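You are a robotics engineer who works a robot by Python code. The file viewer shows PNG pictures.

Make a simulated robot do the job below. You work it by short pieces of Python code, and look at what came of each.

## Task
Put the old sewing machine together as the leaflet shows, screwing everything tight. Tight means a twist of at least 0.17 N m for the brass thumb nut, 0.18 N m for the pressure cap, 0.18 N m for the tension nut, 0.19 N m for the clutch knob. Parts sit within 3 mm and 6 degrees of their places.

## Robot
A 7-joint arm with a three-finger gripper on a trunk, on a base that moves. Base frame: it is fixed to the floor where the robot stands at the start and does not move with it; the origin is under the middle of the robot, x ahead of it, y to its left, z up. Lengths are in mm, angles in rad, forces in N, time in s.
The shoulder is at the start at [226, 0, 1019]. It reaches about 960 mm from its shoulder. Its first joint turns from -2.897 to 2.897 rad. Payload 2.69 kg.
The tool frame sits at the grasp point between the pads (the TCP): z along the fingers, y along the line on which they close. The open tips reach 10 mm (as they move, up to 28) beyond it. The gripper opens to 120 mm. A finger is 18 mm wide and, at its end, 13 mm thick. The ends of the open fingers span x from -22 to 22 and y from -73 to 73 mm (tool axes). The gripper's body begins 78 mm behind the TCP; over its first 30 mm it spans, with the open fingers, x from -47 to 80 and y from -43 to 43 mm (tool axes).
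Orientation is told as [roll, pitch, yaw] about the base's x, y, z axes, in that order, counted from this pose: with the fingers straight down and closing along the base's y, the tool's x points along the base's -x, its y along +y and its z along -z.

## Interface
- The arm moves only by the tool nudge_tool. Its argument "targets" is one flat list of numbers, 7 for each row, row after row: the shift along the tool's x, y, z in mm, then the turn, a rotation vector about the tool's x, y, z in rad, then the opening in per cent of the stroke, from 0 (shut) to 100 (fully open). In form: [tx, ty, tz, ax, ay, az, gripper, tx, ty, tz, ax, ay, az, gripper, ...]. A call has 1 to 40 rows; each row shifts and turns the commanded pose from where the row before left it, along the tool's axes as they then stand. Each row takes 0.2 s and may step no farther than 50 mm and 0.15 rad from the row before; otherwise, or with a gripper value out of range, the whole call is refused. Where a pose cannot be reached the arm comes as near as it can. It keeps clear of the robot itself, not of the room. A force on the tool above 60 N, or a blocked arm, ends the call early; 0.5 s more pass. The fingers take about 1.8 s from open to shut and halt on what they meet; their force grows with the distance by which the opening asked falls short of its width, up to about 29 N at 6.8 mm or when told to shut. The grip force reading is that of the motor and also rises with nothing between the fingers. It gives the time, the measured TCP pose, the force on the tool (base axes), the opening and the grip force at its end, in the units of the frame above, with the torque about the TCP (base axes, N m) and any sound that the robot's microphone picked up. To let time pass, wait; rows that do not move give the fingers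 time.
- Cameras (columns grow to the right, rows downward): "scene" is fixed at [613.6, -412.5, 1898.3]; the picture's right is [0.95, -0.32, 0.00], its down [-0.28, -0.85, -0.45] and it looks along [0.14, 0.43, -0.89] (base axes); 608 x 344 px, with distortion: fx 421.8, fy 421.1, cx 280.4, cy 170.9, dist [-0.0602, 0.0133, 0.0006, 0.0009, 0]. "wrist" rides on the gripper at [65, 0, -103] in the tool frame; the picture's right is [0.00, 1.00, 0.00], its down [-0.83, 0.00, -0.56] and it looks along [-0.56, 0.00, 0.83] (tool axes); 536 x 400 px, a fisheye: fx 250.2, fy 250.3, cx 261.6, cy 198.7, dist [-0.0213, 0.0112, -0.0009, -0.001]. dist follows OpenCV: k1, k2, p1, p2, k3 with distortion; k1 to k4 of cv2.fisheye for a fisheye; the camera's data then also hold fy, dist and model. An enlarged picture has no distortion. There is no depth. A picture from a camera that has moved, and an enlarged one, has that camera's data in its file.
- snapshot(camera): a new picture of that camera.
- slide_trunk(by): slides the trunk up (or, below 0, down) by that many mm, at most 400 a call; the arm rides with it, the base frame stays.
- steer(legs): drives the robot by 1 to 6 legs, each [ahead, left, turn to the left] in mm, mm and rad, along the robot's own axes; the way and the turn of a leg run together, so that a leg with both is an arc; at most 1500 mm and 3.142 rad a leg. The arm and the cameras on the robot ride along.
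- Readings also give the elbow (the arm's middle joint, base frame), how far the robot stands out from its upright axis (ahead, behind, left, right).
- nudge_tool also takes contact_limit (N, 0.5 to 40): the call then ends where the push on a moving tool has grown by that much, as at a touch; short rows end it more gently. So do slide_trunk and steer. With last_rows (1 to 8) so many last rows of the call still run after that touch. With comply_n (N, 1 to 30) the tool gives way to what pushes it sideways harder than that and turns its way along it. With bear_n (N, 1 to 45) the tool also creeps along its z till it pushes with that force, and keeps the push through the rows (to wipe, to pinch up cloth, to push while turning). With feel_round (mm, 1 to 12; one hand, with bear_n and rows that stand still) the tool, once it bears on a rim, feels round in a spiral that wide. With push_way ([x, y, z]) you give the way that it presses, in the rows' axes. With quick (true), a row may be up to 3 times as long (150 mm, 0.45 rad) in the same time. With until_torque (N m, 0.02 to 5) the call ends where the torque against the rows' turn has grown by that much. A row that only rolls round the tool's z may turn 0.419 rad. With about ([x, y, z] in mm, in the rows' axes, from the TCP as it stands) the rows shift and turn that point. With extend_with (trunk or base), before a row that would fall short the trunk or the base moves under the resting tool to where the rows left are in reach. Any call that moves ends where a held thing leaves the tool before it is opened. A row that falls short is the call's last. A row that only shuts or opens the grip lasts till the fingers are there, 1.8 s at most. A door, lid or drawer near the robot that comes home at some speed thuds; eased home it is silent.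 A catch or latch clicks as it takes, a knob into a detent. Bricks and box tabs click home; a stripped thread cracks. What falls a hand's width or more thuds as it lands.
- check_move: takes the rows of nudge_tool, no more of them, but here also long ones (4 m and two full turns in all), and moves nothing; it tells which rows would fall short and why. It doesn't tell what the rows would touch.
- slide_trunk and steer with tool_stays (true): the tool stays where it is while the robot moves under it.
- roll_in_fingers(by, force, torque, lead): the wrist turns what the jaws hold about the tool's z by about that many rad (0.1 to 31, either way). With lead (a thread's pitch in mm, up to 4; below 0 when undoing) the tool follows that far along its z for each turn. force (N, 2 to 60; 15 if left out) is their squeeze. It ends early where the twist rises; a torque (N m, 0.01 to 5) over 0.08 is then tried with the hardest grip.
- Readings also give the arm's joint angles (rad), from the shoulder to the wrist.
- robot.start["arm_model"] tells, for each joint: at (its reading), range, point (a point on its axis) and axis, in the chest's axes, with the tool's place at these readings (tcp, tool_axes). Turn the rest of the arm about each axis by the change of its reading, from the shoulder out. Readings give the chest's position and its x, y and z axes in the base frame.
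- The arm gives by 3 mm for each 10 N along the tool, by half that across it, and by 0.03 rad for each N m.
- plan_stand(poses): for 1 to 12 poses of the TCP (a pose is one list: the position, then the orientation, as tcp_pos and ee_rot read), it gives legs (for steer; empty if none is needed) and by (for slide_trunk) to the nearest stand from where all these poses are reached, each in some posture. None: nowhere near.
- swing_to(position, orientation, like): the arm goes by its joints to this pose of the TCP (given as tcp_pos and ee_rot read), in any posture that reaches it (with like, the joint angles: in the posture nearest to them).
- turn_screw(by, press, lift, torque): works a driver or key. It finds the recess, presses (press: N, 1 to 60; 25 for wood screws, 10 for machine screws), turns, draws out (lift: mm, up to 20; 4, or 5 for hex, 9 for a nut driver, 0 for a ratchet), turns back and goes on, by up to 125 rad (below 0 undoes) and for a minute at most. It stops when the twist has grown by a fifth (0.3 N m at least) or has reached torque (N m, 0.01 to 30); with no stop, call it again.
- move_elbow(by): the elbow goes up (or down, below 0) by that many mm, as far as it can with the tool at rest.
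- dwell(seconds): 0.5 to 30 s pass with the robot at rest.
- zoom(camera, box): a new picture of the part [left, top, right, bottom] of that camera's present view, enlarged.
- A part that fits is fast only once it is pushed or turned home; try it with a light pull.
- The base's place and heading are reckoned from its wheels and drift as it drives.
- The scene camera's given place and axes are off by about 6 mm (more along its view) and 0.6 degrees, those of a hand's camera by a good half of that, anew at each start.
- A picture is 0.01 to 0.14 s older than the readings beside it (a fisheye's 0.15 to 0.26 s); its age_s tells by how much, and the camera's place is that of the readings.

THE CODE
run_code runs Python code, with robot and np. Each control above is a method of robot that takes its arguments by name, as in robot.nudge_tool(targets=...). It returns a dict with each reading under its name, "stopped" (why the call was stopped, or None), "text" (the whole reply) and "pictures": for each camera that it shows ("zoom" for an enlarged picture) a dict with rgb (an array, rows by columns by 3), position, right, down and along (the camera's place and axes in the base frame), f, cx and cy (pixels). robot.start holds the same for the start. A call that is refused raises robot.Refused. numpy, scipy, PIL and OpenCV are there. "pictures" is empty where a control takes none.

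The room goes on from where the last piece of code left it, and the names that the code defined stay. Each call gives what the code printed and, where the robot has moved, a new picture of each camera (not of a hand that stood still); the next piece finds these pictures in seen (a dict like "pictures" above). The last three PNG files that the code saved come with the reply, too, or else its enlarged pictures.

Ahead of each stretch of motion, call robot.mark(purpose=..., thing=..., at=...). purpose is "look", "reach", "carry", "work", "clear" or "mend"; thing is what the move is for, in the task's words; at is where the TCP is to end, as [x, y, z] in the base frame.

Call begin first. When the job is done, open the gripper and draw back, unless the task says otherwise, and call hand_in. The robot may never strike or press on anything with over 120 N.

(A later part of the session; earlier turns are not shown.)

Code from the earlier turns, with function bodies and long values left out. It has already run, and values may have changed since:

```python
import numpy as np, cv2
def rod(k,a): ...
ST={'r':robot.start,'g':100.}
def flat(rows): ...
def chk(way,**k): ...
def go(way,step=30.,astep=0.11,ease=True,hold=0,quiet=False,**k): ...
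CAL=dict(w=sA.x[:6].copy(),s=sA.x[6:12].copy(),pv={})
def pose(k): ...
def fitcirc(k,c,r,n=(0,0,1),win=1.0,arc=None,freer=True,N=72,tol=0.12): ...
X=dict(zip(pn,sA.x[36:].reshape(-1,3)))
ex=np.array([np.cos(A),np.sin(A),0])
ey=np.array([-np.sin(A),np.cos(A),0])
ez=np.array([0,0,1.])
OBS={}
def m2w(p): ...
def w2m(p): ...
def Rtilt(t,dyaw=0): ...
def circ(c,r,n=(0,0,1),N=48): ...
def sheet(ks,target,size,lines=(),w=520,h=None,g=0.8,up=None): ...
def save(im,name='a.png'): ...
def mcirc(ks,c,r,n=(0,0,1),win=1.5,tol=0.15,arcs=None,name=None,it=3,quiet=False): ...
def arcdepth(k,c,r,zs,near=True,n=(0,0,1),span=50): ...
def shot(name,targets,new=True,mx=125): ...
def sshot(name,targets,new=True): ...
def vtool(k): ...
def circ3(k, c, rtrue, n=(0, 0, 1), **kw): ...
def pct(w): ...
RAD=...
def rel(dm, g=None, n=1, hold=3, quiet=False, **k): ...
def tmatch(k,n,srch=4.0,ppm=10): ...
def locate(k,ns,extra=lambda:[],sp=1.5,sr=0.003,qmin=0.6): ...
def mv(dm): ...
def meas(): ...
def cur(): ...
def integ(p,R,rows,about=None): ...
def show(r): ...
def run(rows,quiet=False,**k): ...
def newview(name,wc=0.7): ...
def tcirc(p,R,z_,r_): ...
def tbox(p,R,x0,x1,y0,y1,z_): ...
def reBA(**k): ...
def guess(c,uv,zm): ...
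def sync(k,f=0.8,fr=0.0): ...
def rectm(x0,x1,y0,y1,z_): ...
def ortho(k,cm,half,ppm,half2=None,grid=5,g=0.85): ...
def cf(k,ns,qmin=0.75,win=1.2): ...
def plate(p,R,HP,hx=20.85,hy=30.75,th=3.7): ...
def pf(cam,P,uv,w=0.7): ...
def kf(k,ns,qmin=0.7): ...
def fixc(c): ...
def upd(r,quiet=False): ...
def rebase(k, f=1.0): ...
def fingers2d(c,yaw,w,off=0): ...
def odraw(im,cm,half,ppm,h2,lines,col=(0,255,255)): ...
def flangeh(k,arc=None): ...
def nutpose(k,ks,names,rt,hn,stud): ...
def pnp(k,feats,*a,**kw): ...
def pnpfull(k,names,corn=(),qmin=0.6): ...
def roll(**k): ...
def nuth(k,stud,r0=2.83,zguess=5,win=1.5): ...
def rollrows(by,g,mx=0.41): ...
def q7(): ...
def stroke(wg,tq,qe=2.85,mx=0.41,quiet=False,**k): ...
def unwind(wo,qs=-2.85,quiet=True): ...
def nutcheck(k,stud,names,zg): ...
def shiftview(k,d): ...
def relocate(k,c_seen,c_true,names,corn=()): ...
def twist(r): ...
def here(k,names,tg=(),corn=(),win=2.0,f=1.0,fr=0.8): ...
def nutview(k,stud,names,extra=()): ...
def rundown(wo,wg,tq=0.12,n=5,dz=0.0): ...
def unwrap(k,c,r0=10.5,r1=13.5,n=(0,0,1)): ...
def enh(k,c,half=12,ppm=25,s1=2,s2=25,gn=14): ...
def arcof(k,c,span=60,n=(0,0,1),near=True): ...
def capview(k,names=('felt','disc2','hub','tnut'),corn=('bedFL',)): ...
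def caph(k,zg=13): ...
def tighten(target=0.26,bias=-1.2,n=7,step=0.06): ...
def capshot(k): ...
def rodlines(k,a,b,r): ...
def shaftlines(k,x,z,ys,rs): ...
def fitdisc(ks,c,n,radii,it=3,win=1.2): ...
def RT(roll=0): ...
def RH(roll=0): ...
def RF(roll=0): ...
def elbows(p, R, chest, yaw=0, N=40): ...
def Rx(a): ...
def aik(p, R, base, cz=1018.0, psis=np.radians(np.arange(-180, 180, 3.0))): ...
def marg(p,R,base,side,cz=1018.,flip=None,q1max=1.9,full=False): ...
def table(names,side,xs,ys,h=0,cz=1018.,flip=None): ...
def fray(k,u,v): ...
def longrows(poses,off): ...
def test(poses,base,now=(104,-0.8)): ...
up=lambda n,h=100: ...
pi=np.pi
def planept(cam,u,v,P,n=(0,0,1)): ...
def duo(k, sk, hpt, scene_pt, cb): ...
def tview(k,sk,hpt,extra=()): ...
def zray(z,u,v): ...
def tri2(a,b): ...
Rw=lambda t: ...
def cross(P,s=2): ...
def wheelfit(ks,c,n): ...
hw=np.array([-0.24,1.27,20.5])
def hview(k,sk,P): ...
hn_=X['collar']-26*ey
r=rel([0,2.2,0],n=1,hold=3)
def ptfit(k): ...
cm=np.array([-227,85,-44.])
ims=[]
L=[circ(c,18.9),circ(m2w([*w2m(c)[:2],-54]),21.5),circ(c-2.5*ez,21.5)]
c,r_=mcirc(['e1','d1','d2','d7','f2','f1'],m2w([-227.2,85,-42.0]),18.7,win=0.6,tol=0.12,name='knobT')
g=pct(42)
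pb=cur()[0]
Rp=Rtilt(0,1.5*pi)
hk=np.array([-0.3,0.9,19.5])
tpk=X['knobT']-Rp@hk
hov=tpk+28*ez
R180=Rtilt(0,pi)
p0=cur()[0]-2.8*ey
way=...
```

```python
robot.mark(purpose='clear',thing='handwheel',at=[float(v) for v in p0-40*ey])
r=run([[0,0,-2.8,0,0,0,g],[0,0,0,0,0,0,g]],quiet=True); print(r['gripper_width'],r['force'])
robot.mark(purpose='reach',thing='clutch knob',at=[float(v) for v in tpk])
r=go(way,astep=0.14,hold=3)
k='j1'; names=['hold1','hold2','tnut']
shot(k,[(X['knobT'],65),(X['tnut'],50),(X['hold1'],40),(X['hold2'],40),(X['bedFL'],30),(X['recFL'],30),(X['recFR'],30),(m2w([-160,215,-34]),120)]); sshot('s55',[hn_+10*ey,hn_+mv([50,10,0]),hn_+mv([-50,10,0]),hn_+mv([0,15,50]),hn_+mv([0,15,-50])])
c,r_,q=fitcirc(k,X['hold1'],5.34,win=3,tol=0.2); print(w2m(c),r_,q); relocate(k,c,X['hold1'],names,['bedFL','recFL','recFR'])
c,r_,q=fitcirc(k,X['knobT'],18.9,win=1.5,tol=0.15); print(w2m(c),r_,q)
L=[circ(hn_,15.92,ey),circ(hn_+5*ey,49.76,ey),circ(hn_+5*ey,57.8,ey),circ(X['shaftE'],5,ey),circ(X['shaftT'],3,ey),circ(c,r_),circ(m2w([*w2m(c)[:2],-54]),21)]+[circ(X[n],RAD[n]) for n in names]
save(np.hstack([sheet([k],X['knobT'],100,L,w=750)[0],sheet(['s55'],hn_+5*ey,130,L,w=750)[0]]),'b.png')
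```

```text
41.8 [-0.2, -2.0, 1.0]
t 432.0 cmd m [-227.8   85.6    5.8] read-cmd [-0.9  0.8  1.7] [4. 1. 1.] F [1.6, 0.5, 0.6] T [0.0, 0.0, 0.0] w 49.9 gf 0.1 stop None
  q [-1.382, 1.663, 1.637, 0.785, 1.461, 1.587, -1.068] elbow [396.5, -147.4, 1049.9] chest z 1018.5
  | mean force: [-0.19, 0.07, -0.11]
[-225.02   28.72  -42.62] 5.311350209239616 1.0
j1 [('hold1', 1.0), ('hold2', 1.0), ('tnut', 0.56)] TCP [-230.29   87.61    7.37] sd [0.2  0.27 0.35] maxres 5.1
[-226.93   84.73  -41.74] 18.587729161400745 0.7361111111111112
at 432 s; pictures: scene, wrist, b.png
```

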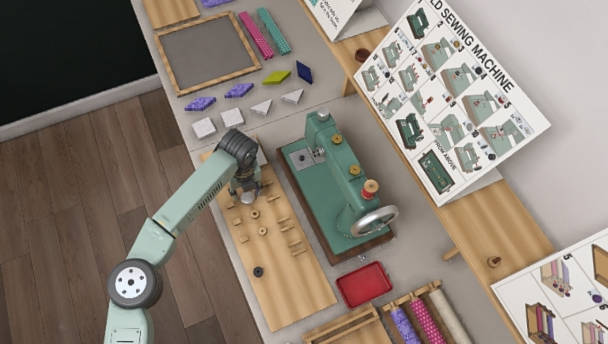

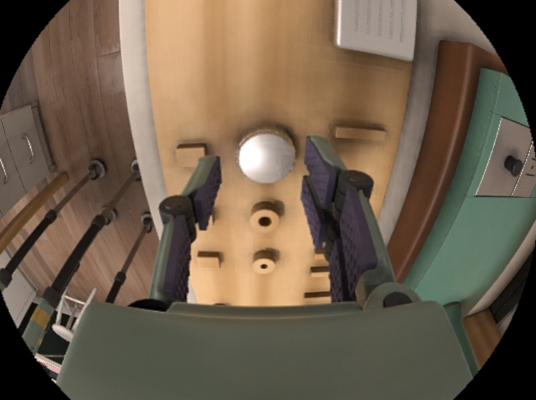

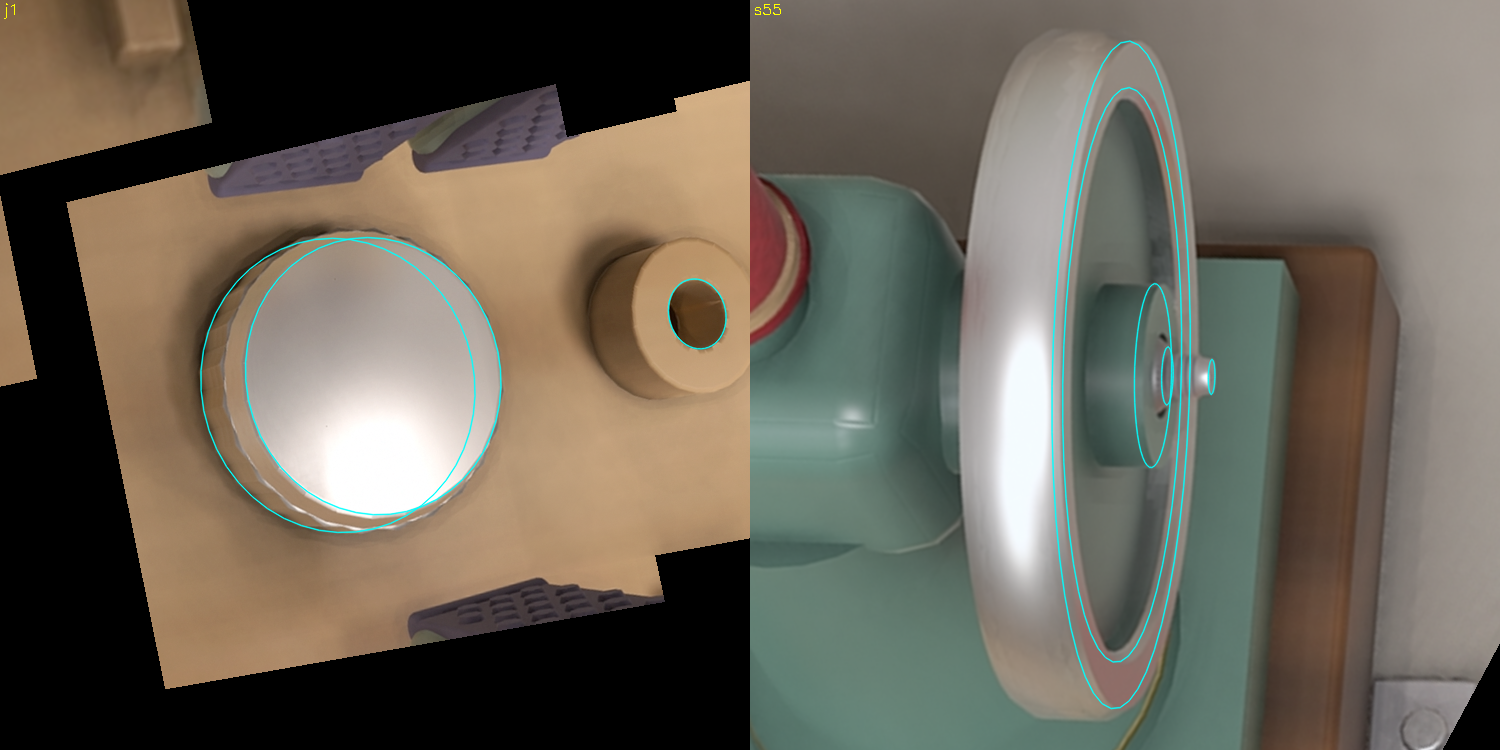

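```python
sync('j1',1,0.7); X['knobT']=m2w([-227.0,84.9,-41.8]); RAD['knobT']=18.65; hk=np.array([-0.3,0.9,19.8]); tpk=X['knobT']-Rp@hk; g=ST['g']
r=go([(tpk+12*ez,Rp,g,5),(tpk,Rp,g,3.5)],ease=False,hold=3,contact_limit=4)
k='j2'; names=['hold1','hold2','knobT']
shot(k,[(X['knobT'],60),(X['hold1'],40),(X['hold2'],40),(X['bedFL'],30),(X['recFL'],30),(X['recFR'],30),(m2w([-160,200,-34]),100)])
c,r_,q=fitcirc(k,X['hold1'],5.34,win=2,tol=0.2); relocate(k,c,X['hold1'],names,['bedFL','recFL','recFR']); sync(k,1,0.7); p,R=vtool(k); e=R.T@(X['knobT']-p); print(e,R[:,2])
if abs(e[0]+0.3)<1.5 and abs(e[1]-0.9)<1.5 and e[2]<21.5:
    g=pct(34); r=run([[0,0,0,0,0,0,g]]*2)
    k='j3'; shot(k,[(X['knobT'],60)]); CAL['pv'][k]=CAL['pv']['j2'].copy(); p,R=vtool(k)
    c2,r2,q2=fitcirc(k,X['knobT'],18.65,win=1.5); print(R.T@(c2-p),r2,q2)
    save(sheet([k],X['knobT'],65,[circ(c2,r2),circ(c2-12.2*ez,21)],w=700)[0],'c.png')
```

```text
sync [-2.52  2.05  1.61] [ 7.9 -0.9  2.2]
t 434.1 cmd m [-227.9   85.2  -22. ] read-cmd [ 3.  -1.6  0.7] [-6.  1. -0.] F [-0.9, 0.9, 0.2] T [0.0, -0.01, 0.01] w 49.9 gf 0.0 stop None
  q [-1.372, 1.623, 1.653, 0.775, 1.471, 1.557, -1.068] elbow [402.2, -146.5, 1034.6] chest z 1018.5
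  | mean force: [0.17, 0.15, -0.39]
j2 [('hold1', 1.0), ('hold2', 1.0), ('knobT', 0.83)] TCP [-226.27   84.25  -23.43] sd [0.17 0.28 0.37] maxres 3.6
sync [ 1.63 -0.95 -1.43] [-4.5 -0.3 -1.3]
[ 0.73 -0.73 18.37] [ 0. -0. -1.]
at 434 s; pictures: scene, wrist, 1519_zoom.png, 1520_zoom.png, 1521_zoom.png
```

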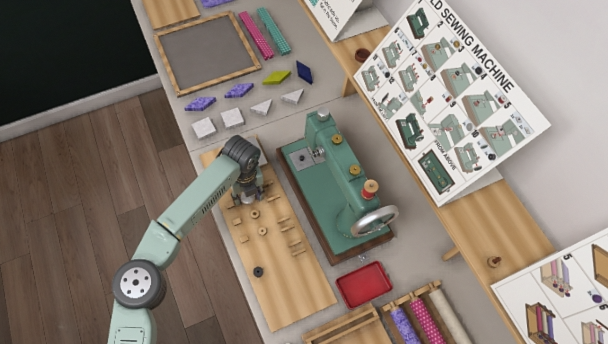

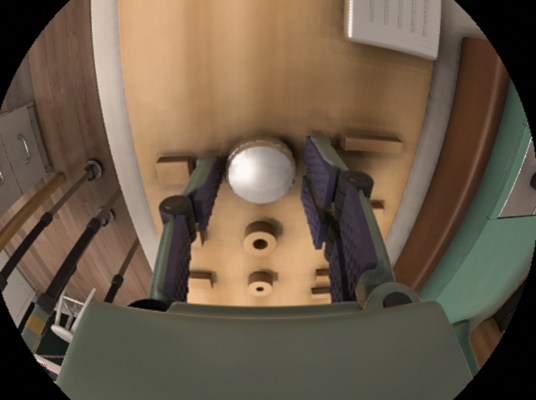

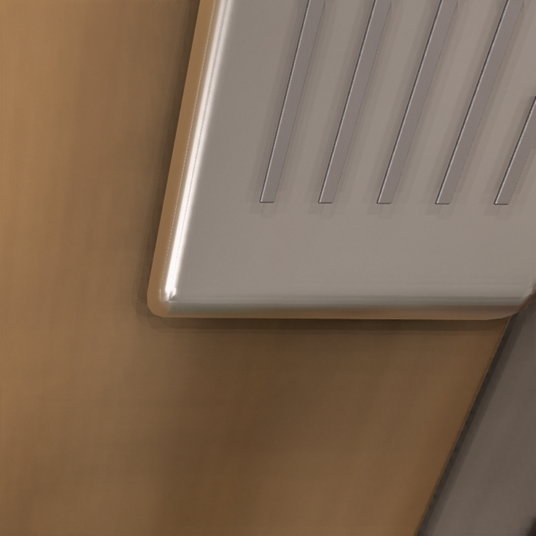

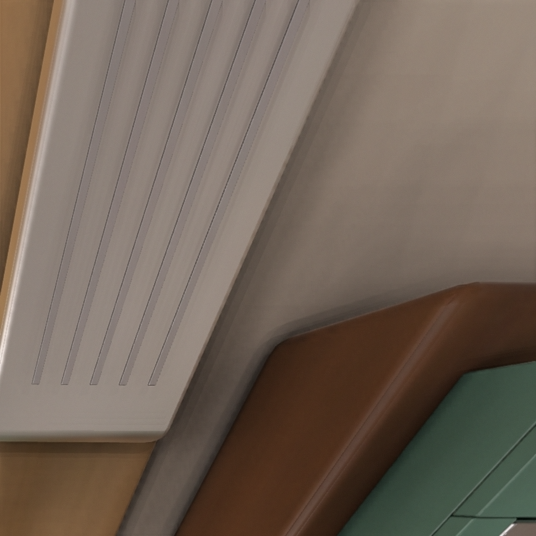

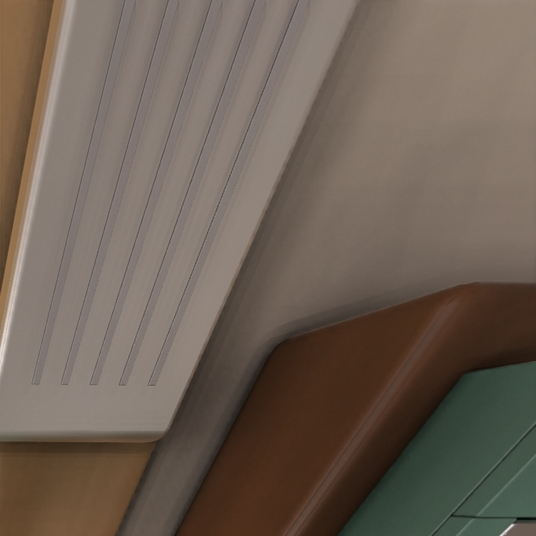

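```python
g=pct(34); r=run([[0,0,0,0,0,0,g]]*2)
k='j3'; shot(k,[(X['knobT'],60)]); CAL['pv'][k]=CAL['pv']['j2'].copy(); p,R=vtool(k)
c2,r2,q2=fitcirc(k,X['knobT']+1.5*ex,18.65,win=1.5); print(R.T@(c2-p),r2,q2)
save(sheet([k],X['knobT'],65,[circ(c2,r2),circ(c2-12.2*ez,21)],w=700)[0],'c.png')
```

```text
t 435.3 cmd m [-226.3   84.2  -23.4] read-cmd [ 1.5 -0.6  2.3] [-3.  2.  1.] F [-0.3, 0.7, -0.6] T [0.01, 0.04, 0.02] w 40.0 gf 22.4 stop None
  q [-1.37, 1.625, 1.653, 0.773, 1.471, 1.557, -1.068] elbow [402.8, -149.9, 1037.0] chest z 1018.5
  | mean force: [-0.32, -0.03, 0.41]
[ 0.29  0.41 18.58] 18.531793508054466 0.5416666666666666
at 435 s; pictures: scene, wrist, c.png
```

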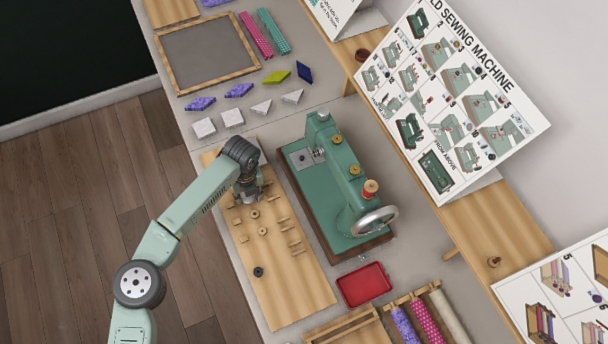

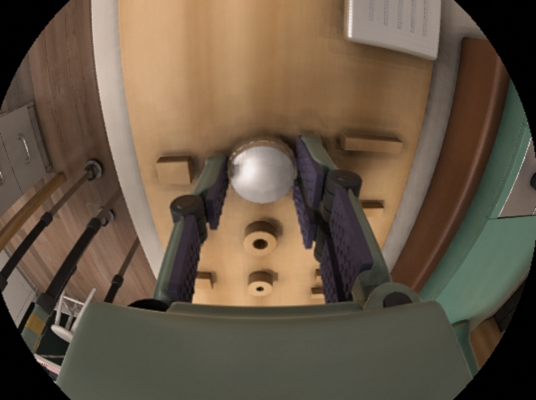

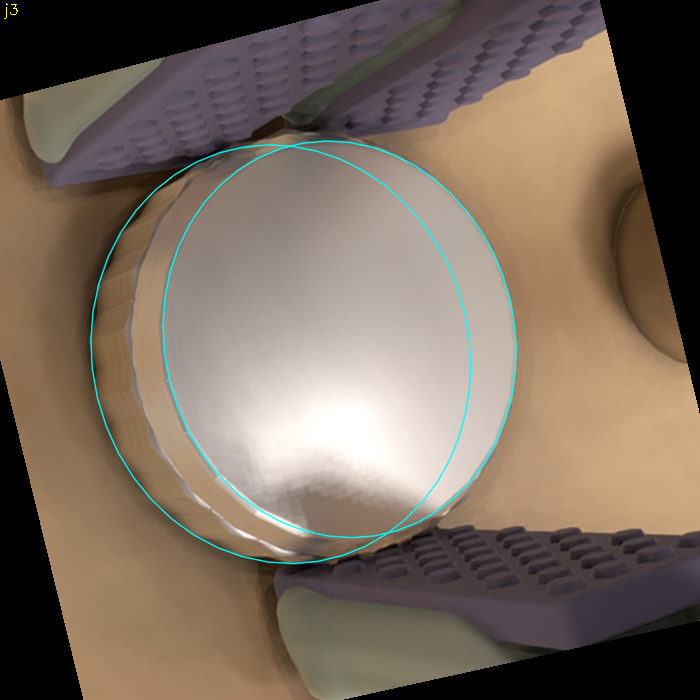

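```python
hk=np.array([0.0,0.5,19.2]); Rk=lambda t,y:rod(ex,t)@Rtilt(0,np.radians(y)); Rn=Rk(pi/2,306); HC=mv([0,1.4,0]); ST['cmd']=(cur()[0]+0.6*ez,cur()[1])
tp=X['shaftT']-(12.2+4.5)*ey-Rn@hk+HC; p0=cur()[0]
way=[(p0+mv([0,-3,35]),Rp,g,18),(m2w([-215,-140,115]),Rk(0.35,282),g,42),(m2w([-120,-262,150]),Rk(1.0,297),g,40),(tp-22*ey,Rn,g,32),(tp,Rn,g,10)]
t=chk(way,astep=0.14)
if 'every row' in t:
    robot.mark(purpose='carry',thing='clutch knob',at=[float(v) for v in tp+8*ey])
    r=go(way,astep=0.14,hold=3); ST['cmd']=(cur()[0]-HC,cur()[1])
    k='j4'; X['wheel']=hn_-0.43*ez; shot(k,[(hn_,135),(X['pinT'],30),(X['bedBR'],30),(X['bedFR'],30)]); sshot('s56',[hn_-15*ey,hn_+mv([45,0,0]),hn_+mv([-45,0,0])])
    p,R=vtool(k); h=p+R@hk
    L=[circ(h,18.65,ey),circ(h+12.2*ey,21,ey),circ(X['wheel'],15.92,ey),circ(X['wheel']+5*ey,49.76,ey),circ(X['wheel']+5*ey,57.8,ey),circ(X['shaftT'],3,ey)]
    save(np.hstack([sheet([k],hn_,135,L,w=800,up=ez)[0],sheet(['s56'],hn_-12*ey,80,L,w=800)[0]]),'a.png')
```

```text
every row is in reach
t 440.2 cmd m [  -1.3 -228.3  152.3] read-cmd [ 1.9 -0.5 -0.6] [-1. -0. -4.] F [-0.3, -0.3, -1.1] T [-0.04, 0.01, 0.01] w 40.0 gf 22.9 stop None
  q [-0.454, 1.848, 2.3, 1.018, 2.299, 1.941, -2.646] elbow [624.6, -362.0, 1093.5] chest z 1020.9
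  | mean force: [0.19, -0.11, -1.36]
at 440 s; pictures: scene, wrist, a.png
```

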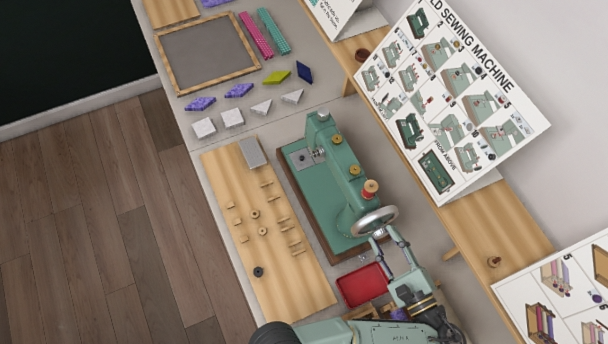

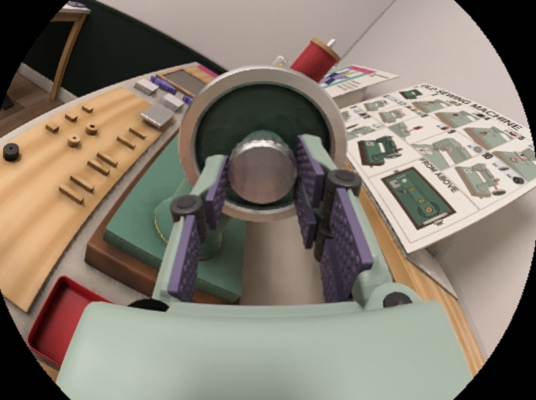

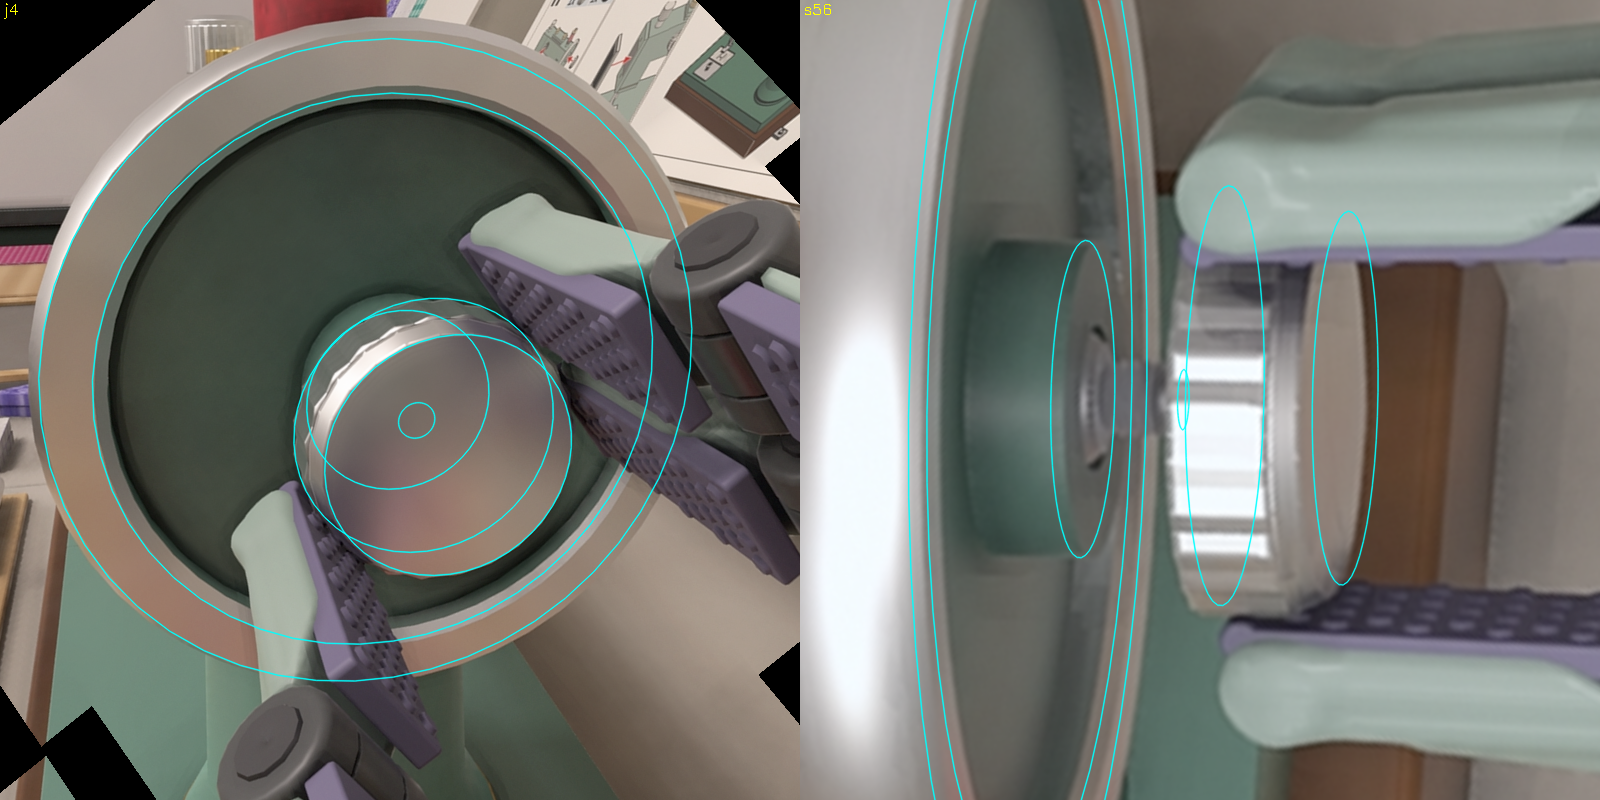

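```python
k='j4'; shot(k,[(X['hold1'],50),(X['hold2'],50),(X['tnut'],60)],new=False)
X['wrim']=X['wheel']+4.97*ey; RAD['wrim']=49.76
c,q=circ3(k,X['wrim'],49.76,-ey,win=2.5,tol=0.2); print(w2m(c)-w2m(X['wrim']),q); shiftview(k,X['wrim']-c)
nm=[('pinT',20),('bedFR',24),('bedBR',24),('hold2',40),('hold1',40),('tnut',50)]
L=sum([cross(X[n]) for n,s in nm],[])+[circ(X['hold2'],3.56),circ(X['hold1'],5.34),circ(X['pinT'],1.5),circ(X['tnut'],2.86)]
res=[sheet([k],X[n],s,L,w=480,up=ez) for n,s in nm]; cc=[a[1][0] for a in res]
save(np.vstack([np.hstack([a[0] for a in res[:3]]),np.hstack([a[0] for a in res[3:]])]),'b.png')
p,R=vtool(k); print(w2m(p+R@hk)-w2m(X['shaftT']))
```

```text
[ 2.24  5.82 -1.08] 0.8472222222222222
[ -1.66 -22.25   0.89]
at 440 s; pictures: b.png
```

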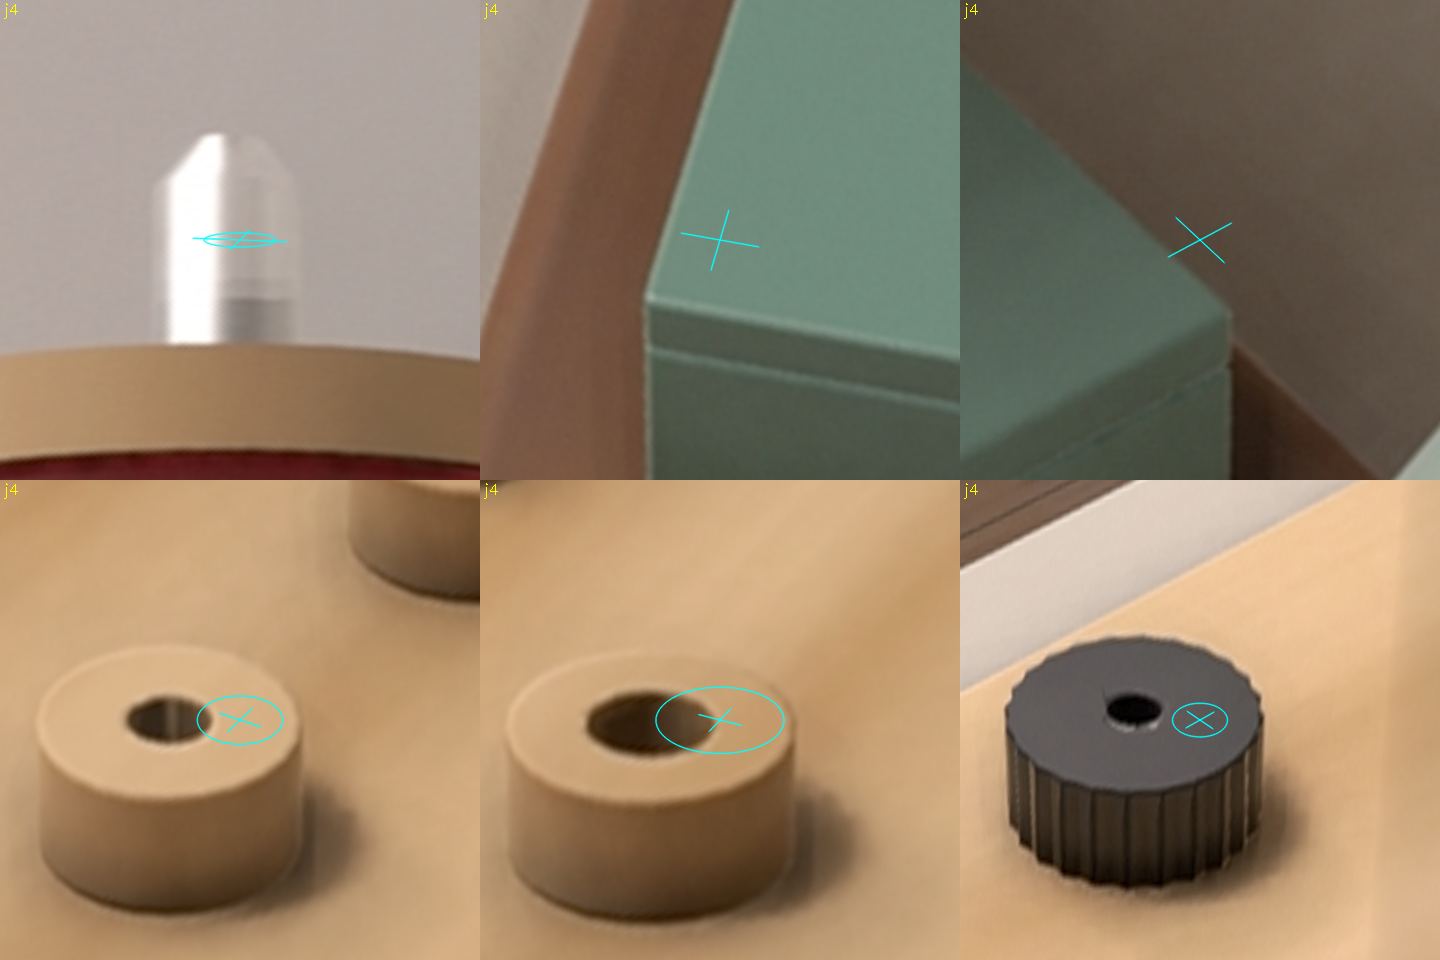

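```python
uv=[(228,141),(167,297),(270,313),(170,240),(172,244),(174,230)]
fe=[pf(c_,X[n],u,w) for c_,(n,s),u,w in zip(cc,nm,uv,(0.6,0.7,0.6,0.6,0.6,0.6))]
s=pnp(k,fe,10,0.008); p,R=vtool(k); print('TCP',w2m(p),'axis',[round(1000*R[:,2]@v) for v in (ex,ey,ez)])
c2,r2,q2=fitcirc(k,p+R@hk,18.65,-R[:,2],win=1.0); print('in hand',R.T@(c2-p),r2,q2); h=c2; print('knob face - stub tip',w2m(h)-w2m(X['shaftT']))
c,r_,q=fitcirc(k,X['wrim'],49.76,-ey,win=0.7,tol=0.2); print('rim',w2m(c)-w2m(X['wrim']),r_,q)
L=[circ(h,18.65,ey),circ(h+2.7*ey,21,ey),circ(h+12.2*ey,21,ey),circ(X['wheel'],15.92,ey),circ(X['wheel']+5*ey,49.76,ey),circ(X['wheel']+5*ey,57.8,ey),circ(X['shaftT'],3,ey)]+rodlines('s56',X['shaftE'],X['shaftT'],4)
save(np.hstack([sheet([k],hn_,135,L[:-2],w=800,up=ez)[0],sheet(['s56'],hn_-12*ey,60,L,w=800)[0]]),'a.png')
```

```text
pnp j4 [-2.04  0.04 -0.06  1.51  0.89 -2.42] res [-0.8  0.6  0.7 -1.2 -0.3 -0.8  3.5  0.2  0.2 -0.   0.1 -0.   0.7 -1.3  0.1 -0.1  0.4 -0.1]
TCP [  -1.08 -228.76  150.65] axis [2, 1000, 0]
in hand [ 0.05  0.33 19.2 ] 18.794009215801143 0.9027777777777778
knob face - stub tip [  0.1  -15.76  -1.71]
rim [ 0.27  0.   -0.43] 49.80144295604853 0.6111111111111112
at 440 s; pictures: a.png
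```

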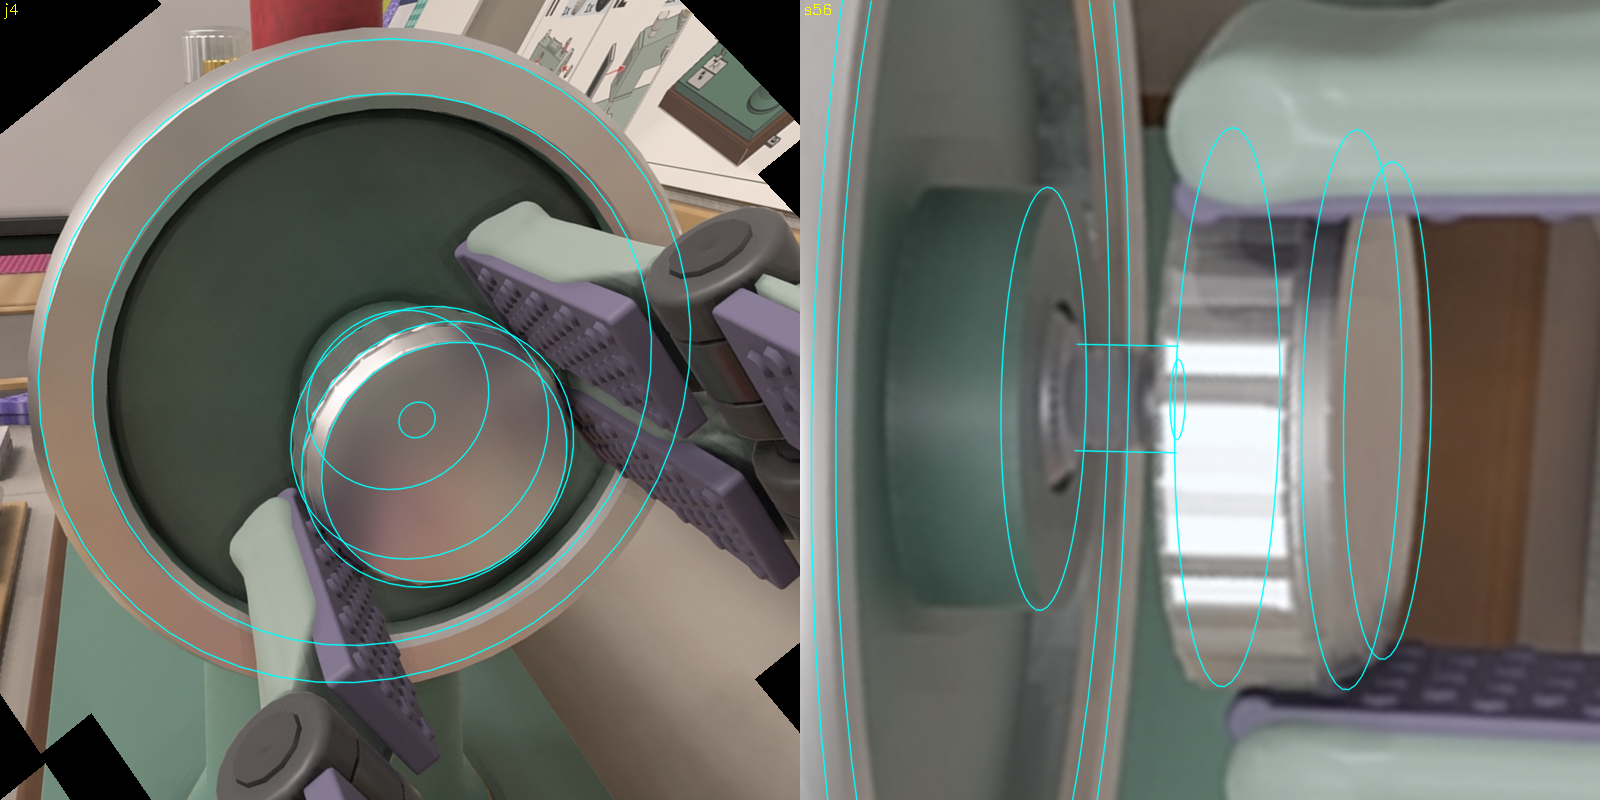

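```python
shiftview('j4',mv([-0.1,0.6,0.2])); sync('j4',1,0.5); hk=np.array([0.05,0.33,19.2])
t1=X['shaftT']-14.2*ey-Rn@hk; t2=X['shaftT']-7.0*ey-Rn@hk
r=go([(t1,Rn,g,2),(t2,Rn,g,1.9)],ease=False,hold=3,contact_limit=4)
def knobview(sk,yg):
    sshot(sk,[hn_-12*ey]); h=X['shaftT']-yg*ey
    L=[circ(h,18.65,ey),circ(h+2.7*ey,21,ey),circ(h+13*ey,21,ey),circ(X['wheel'],15.92,ey)]
    return sheet([sk],hn_-10*ey,56,L,w=800)[0]
save(knobview('s57',10),'b.png')
```

```text
sync [ 0.12  1.54 -1.46] [ 0.5 -2.8 -2.3]
t 442.2 cmd m [   0.3 -224.3  153.1] read-cmd [0. 0. 0.] [0. 0. 0.] F [0.3, -1.0, 0.2] T [0.0, -0.01, -0.02] w 40.0 gf 22.6 stop stopped in row 7: the force on the tool changed by as much as was asked; the commanded pose now lies on the row's line, as far along as the tool got
  q [-0.463, 1.852, 2.3, 1.019, 2.3, 1.932, -2.644] elbow [625.0, -359.9, 1097.7] chest z 1020.9
  | mean force: [0.36, -2.34, -0.06]
  | stopped in row 7: the force on the tool changed by as much as was asked; the commanded pose now lies on the row's line, as far along as the tool got
at 442 s; pictures: scene, wrist, b.png
```

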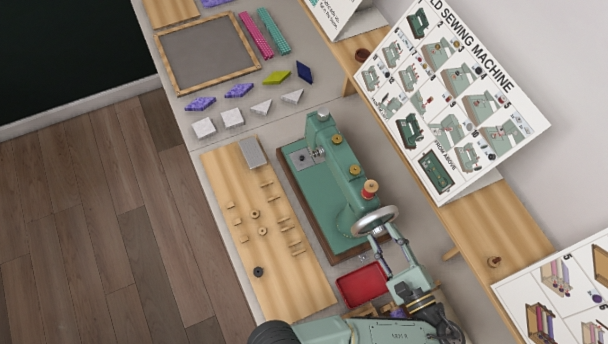

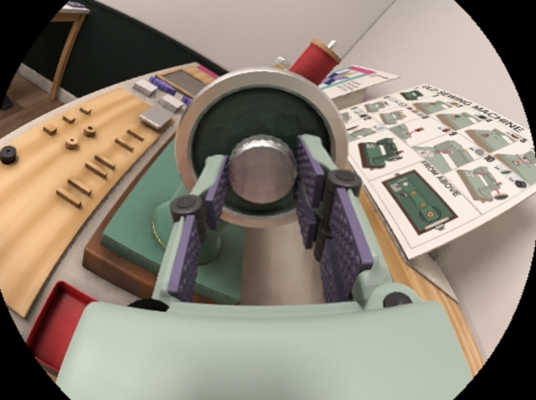

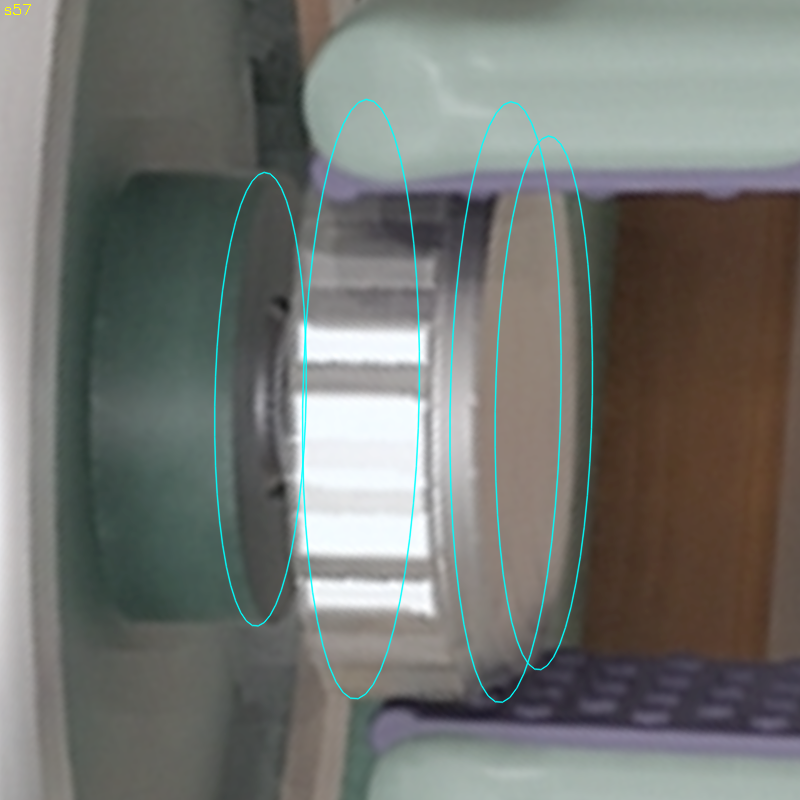

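```python
robot.mark(purpose='work',thing='clutch knob',at=[float(v) for v in cur()[0]+4*ey])
rows=rollrows(2.75-q7(),g,0.38)+[[0,0,0,0,0,0,g]]*2
print(robot.check_move(targets=flat(np.array(rows)))['text'])
r=run(rows,bear_n=4,until_torque=0.12)
save(knobview('s58',8.0),'a.png')
```

```text
every row is in reach
t 445.9 cmd m [   1.  -222.2  153.3] read-cmd [0. 0. 0.] [0. 0. 0.] F [2.4, -4.2, -0.2] T [0.0, -0.04, -0.01] w 40.0 gf 22.7 stop None
  q [-0.356, 1.939, 2.58, 1.019, 2.035, 1.819, 2.674] elbow [628.8, -392.2, 1121.2] chest z 1020.9
  | mean force: [1.01, -4.41, 0.32]
at 446 s; pictures: scene, wrist, a.png
```

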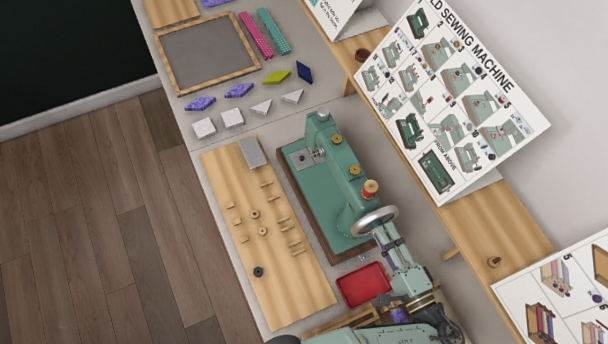

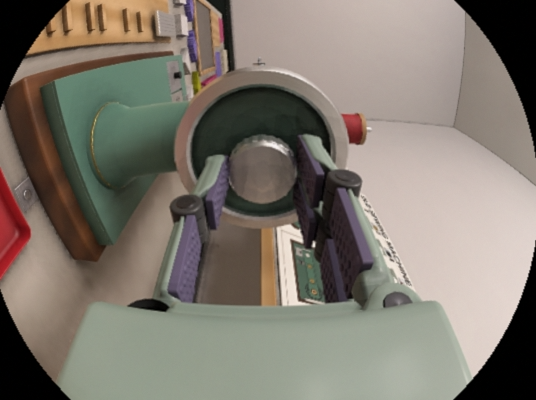

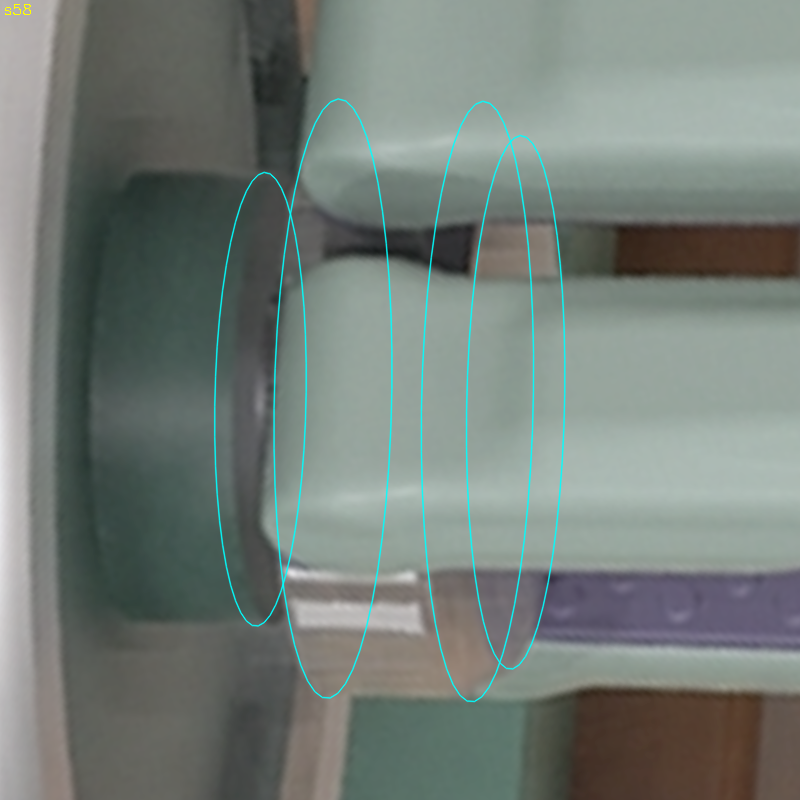

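```python
r=rundown(49,36.3,n=2)
save(knobview('s59',6.2),'b.png')
```

```text
454.0 q7 2.731 w 40.6 gf 13.0 F [0.9, 1.2, 1.0] tw 0.02 None []
461.4 q7 2.724 w 40.8 gf 13.3 F [1.6, 2.3, 0.8] tw 0.01 None []
at 461 s; pictures: scene, wrist, b.png
```

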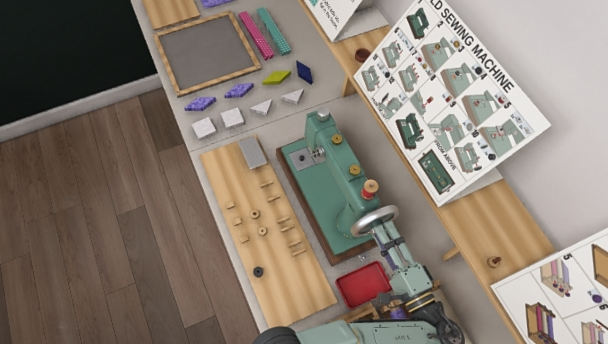

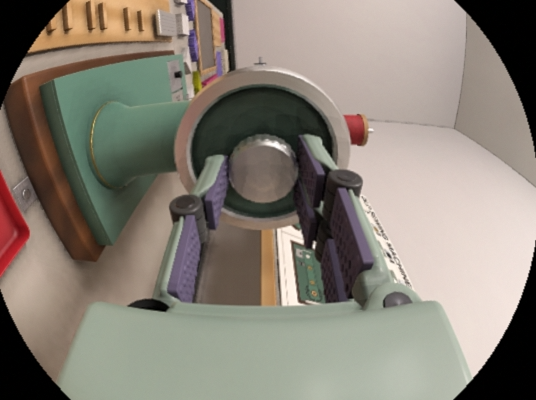

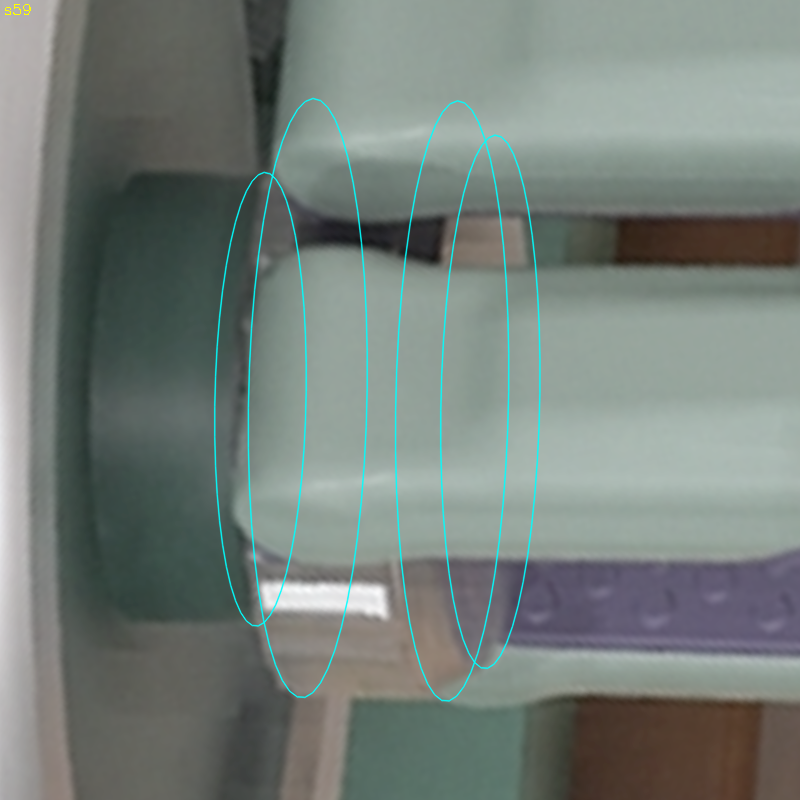

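```python
r=rundown(49,36.8,n=1,dz=1.5)
if not r['stopped']: r=rundown(49,36.8,n=2)
save(knobview('s60',4.5),'a.png')
```

```text
467.4 q7 -0.663 w 40.6 gf 13.7 F [0.2, -1.4, 0.1] tw -0.15 stopped in row 8: the torque grew by the amount asked; the commanded pose is now the measured one []
at 467 s; pictures: scene, wrist, a.png
```

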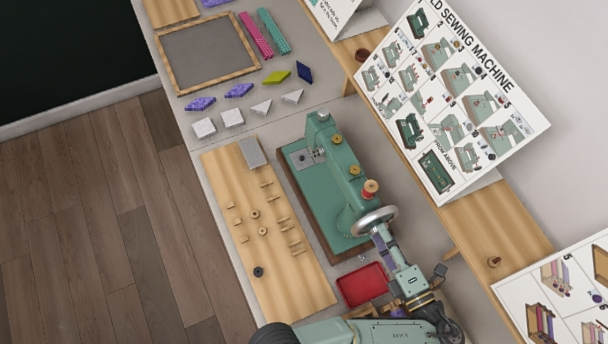

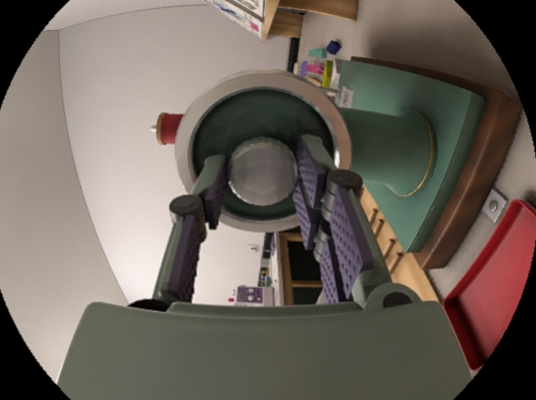

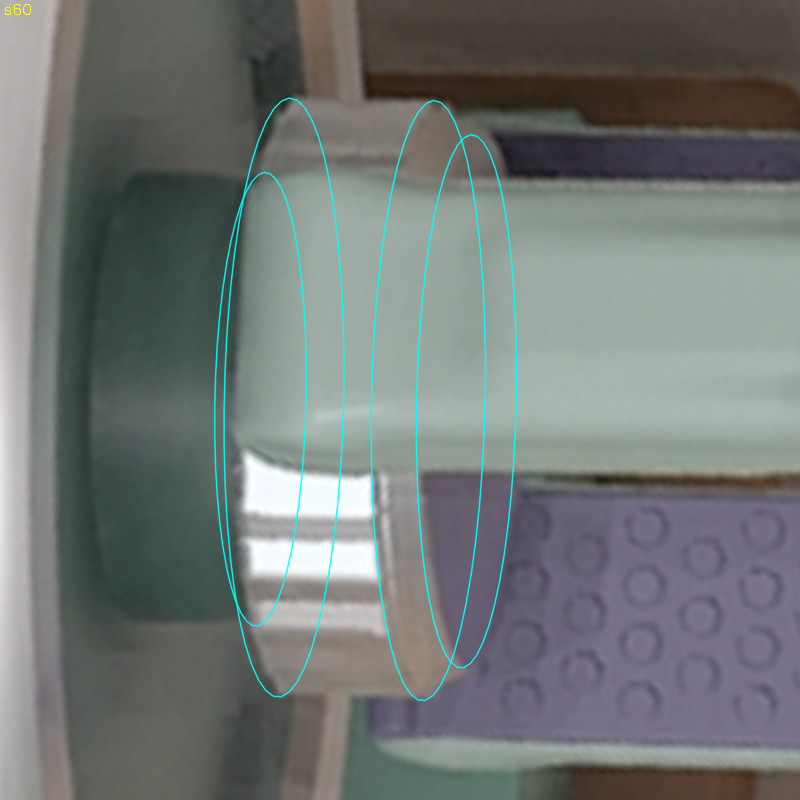

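```python
r=tighten(target=0.27,bias=0.0,n=6,step=0.05)
```

```text
468.6 q7 -0.571 twist 0.18 F [ 0.9 -0.6  0.5] w 40.6 27.7 None []
469.1 q7 -0.525 twist 0.23 F [ 0.3  1.1 -0.3] w 40.6 28.4 None []
469.6 q7 -0.475 twist 0.18 F [ 1.4 -0.7  0.5] w 40.3 27.7 None []
470.1 q7 -0.429 twist 0.17 F [ 2.8  1.5 -0. ] w 40.3 27.4 None []
470.6 q7 -0.368 twist 0.28 F [5.2 0.1 2.4] w 40.3 26.8 None []
at 471 s; pictures: scene, wrist
```

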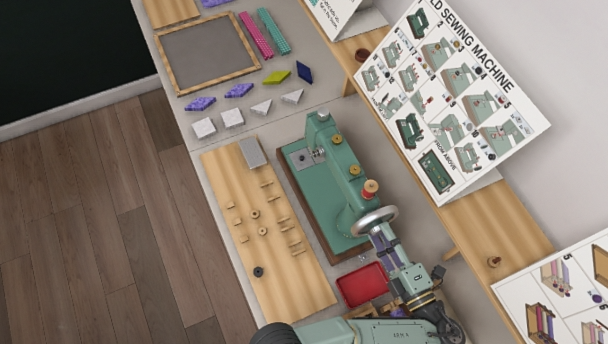

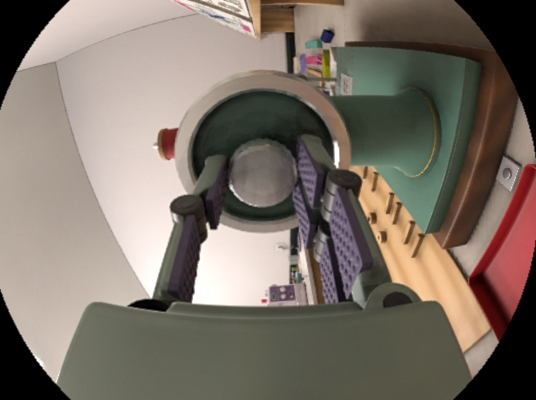

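```python
r=run([[0,0,0,0,0,0.045,0]],quiet=True); R=cur()[1]; print(r['time_s'],q7(),'twist %.2f'%twist(r),(R.T@r['force']).round(1),[l for l in r['text'].split('\n') if 'hear' in l or 'sound' in l or 'crack' in l])
```

```text
471.0 -0.335 twist 0.28 [ 6.3 -1.   2.1] []
at 471 s; pictures: scene, wrist
```

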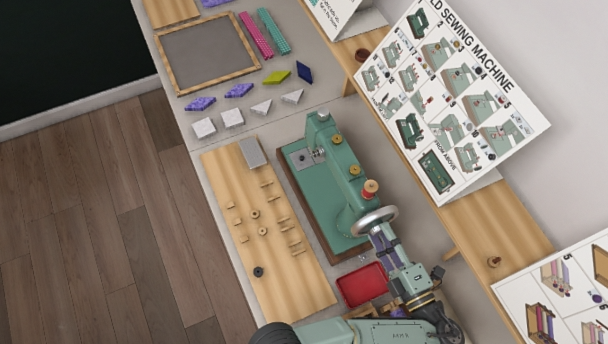

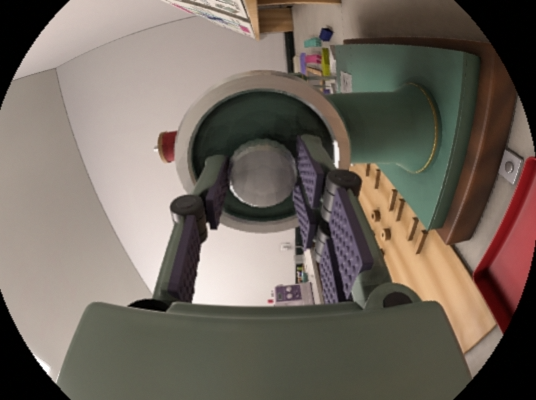

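```python
ST['cmd']=(X['shaftT']-5.2*ey-cur()[1]@np.array([0.05,0.33,19.2])-mv([0.8,0,0]),cur()[1]); X['knobT']=X['shaftT']-5.2*ey
g=pct(49); p0=cur()[0]; Rp=Rtilt(0,1.5*pi); ht=np.array([-0.3,0.9,20.3]); tpt=X['tnut']-Rp@ht; hov=tpt+28*ez
way=[(p0-32*ey,None,g,16),(m2w([-125,-258,148]),Rk(1.0,200),pct(38),38),(m2w([-245,-180,90]),Rk(0.3,250),pct(38),40),(hov+mv([3,-6,25]),Rp,pct(38),35),(hov,Rp,pct(38),18)]
t=chk(way,astep=0.14)
if 'every row' in t:
    robot.mark(purpose='clear',thing='clutch knob',at=[float(v) for v in p0-32*ey])
    r=run([[0,0,0,0,0,0,g]],quiet=True)
    robot.mark(purpose='reach',thing='tension nut',at=[float(v) for v in tpt])
    r=go(way,astep=0.14,hold=3)
    k='l1'; names=['hold1','hold2','tnut']
    shot(k,[(X['tnut'],55),(X['hold1'],40),(X['hold2'],40),(X['bedFR'],30)]); sshot('s61',[hn_-10*ey,hn_+mv([50,10,0]),hn_+mv([-50,10,0]),hn_+mv([0,15,50]),hn_+mv([0,15,-50])])
    c,r_,q=fitcirc(k,X['tnut'],12.5,win=3.5,tol=0.25); print(w2m(c),r_,q)
    L=[circ(hn_,15.92,ey),circ(hn_+5*ey,49.76,ey),circ(hn_+5*ey,57.8,ey),circ(c,r_),circ(X['tnut'],2.86),circ(X['knobT'],18.65,ey)]
    save(np.hstack([sheet([k],X['tnut'],60,L,w=750)[0],sheet(['s61'],hn_,130,L,w=750)[0]]),'b.png')
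```

```text
every row is in reach
t 477.0 cmd m [-282.1 -124.6    6.4] read-cmd [ 4.5  0.9 -0. ] [  2. -11.   1.] F [-0.7, -0.7, 0.3] T [0.0, -0.03, 0.0] w 38.6 gf 0.0 stop None
  q [-1.707, 1.641, 1.532, 1.794, 1.497, 1.583, -1.759] elbow [281.0, -131.2, 1050.3] chest z 1023.4
  | mean force: [0.21, 0.18, 0.0]
[-283.17 -126.84  -41.89] 13.137633405705586 0.9305555555555556
at 477 s; pictures: scene, wrist, b.png
```

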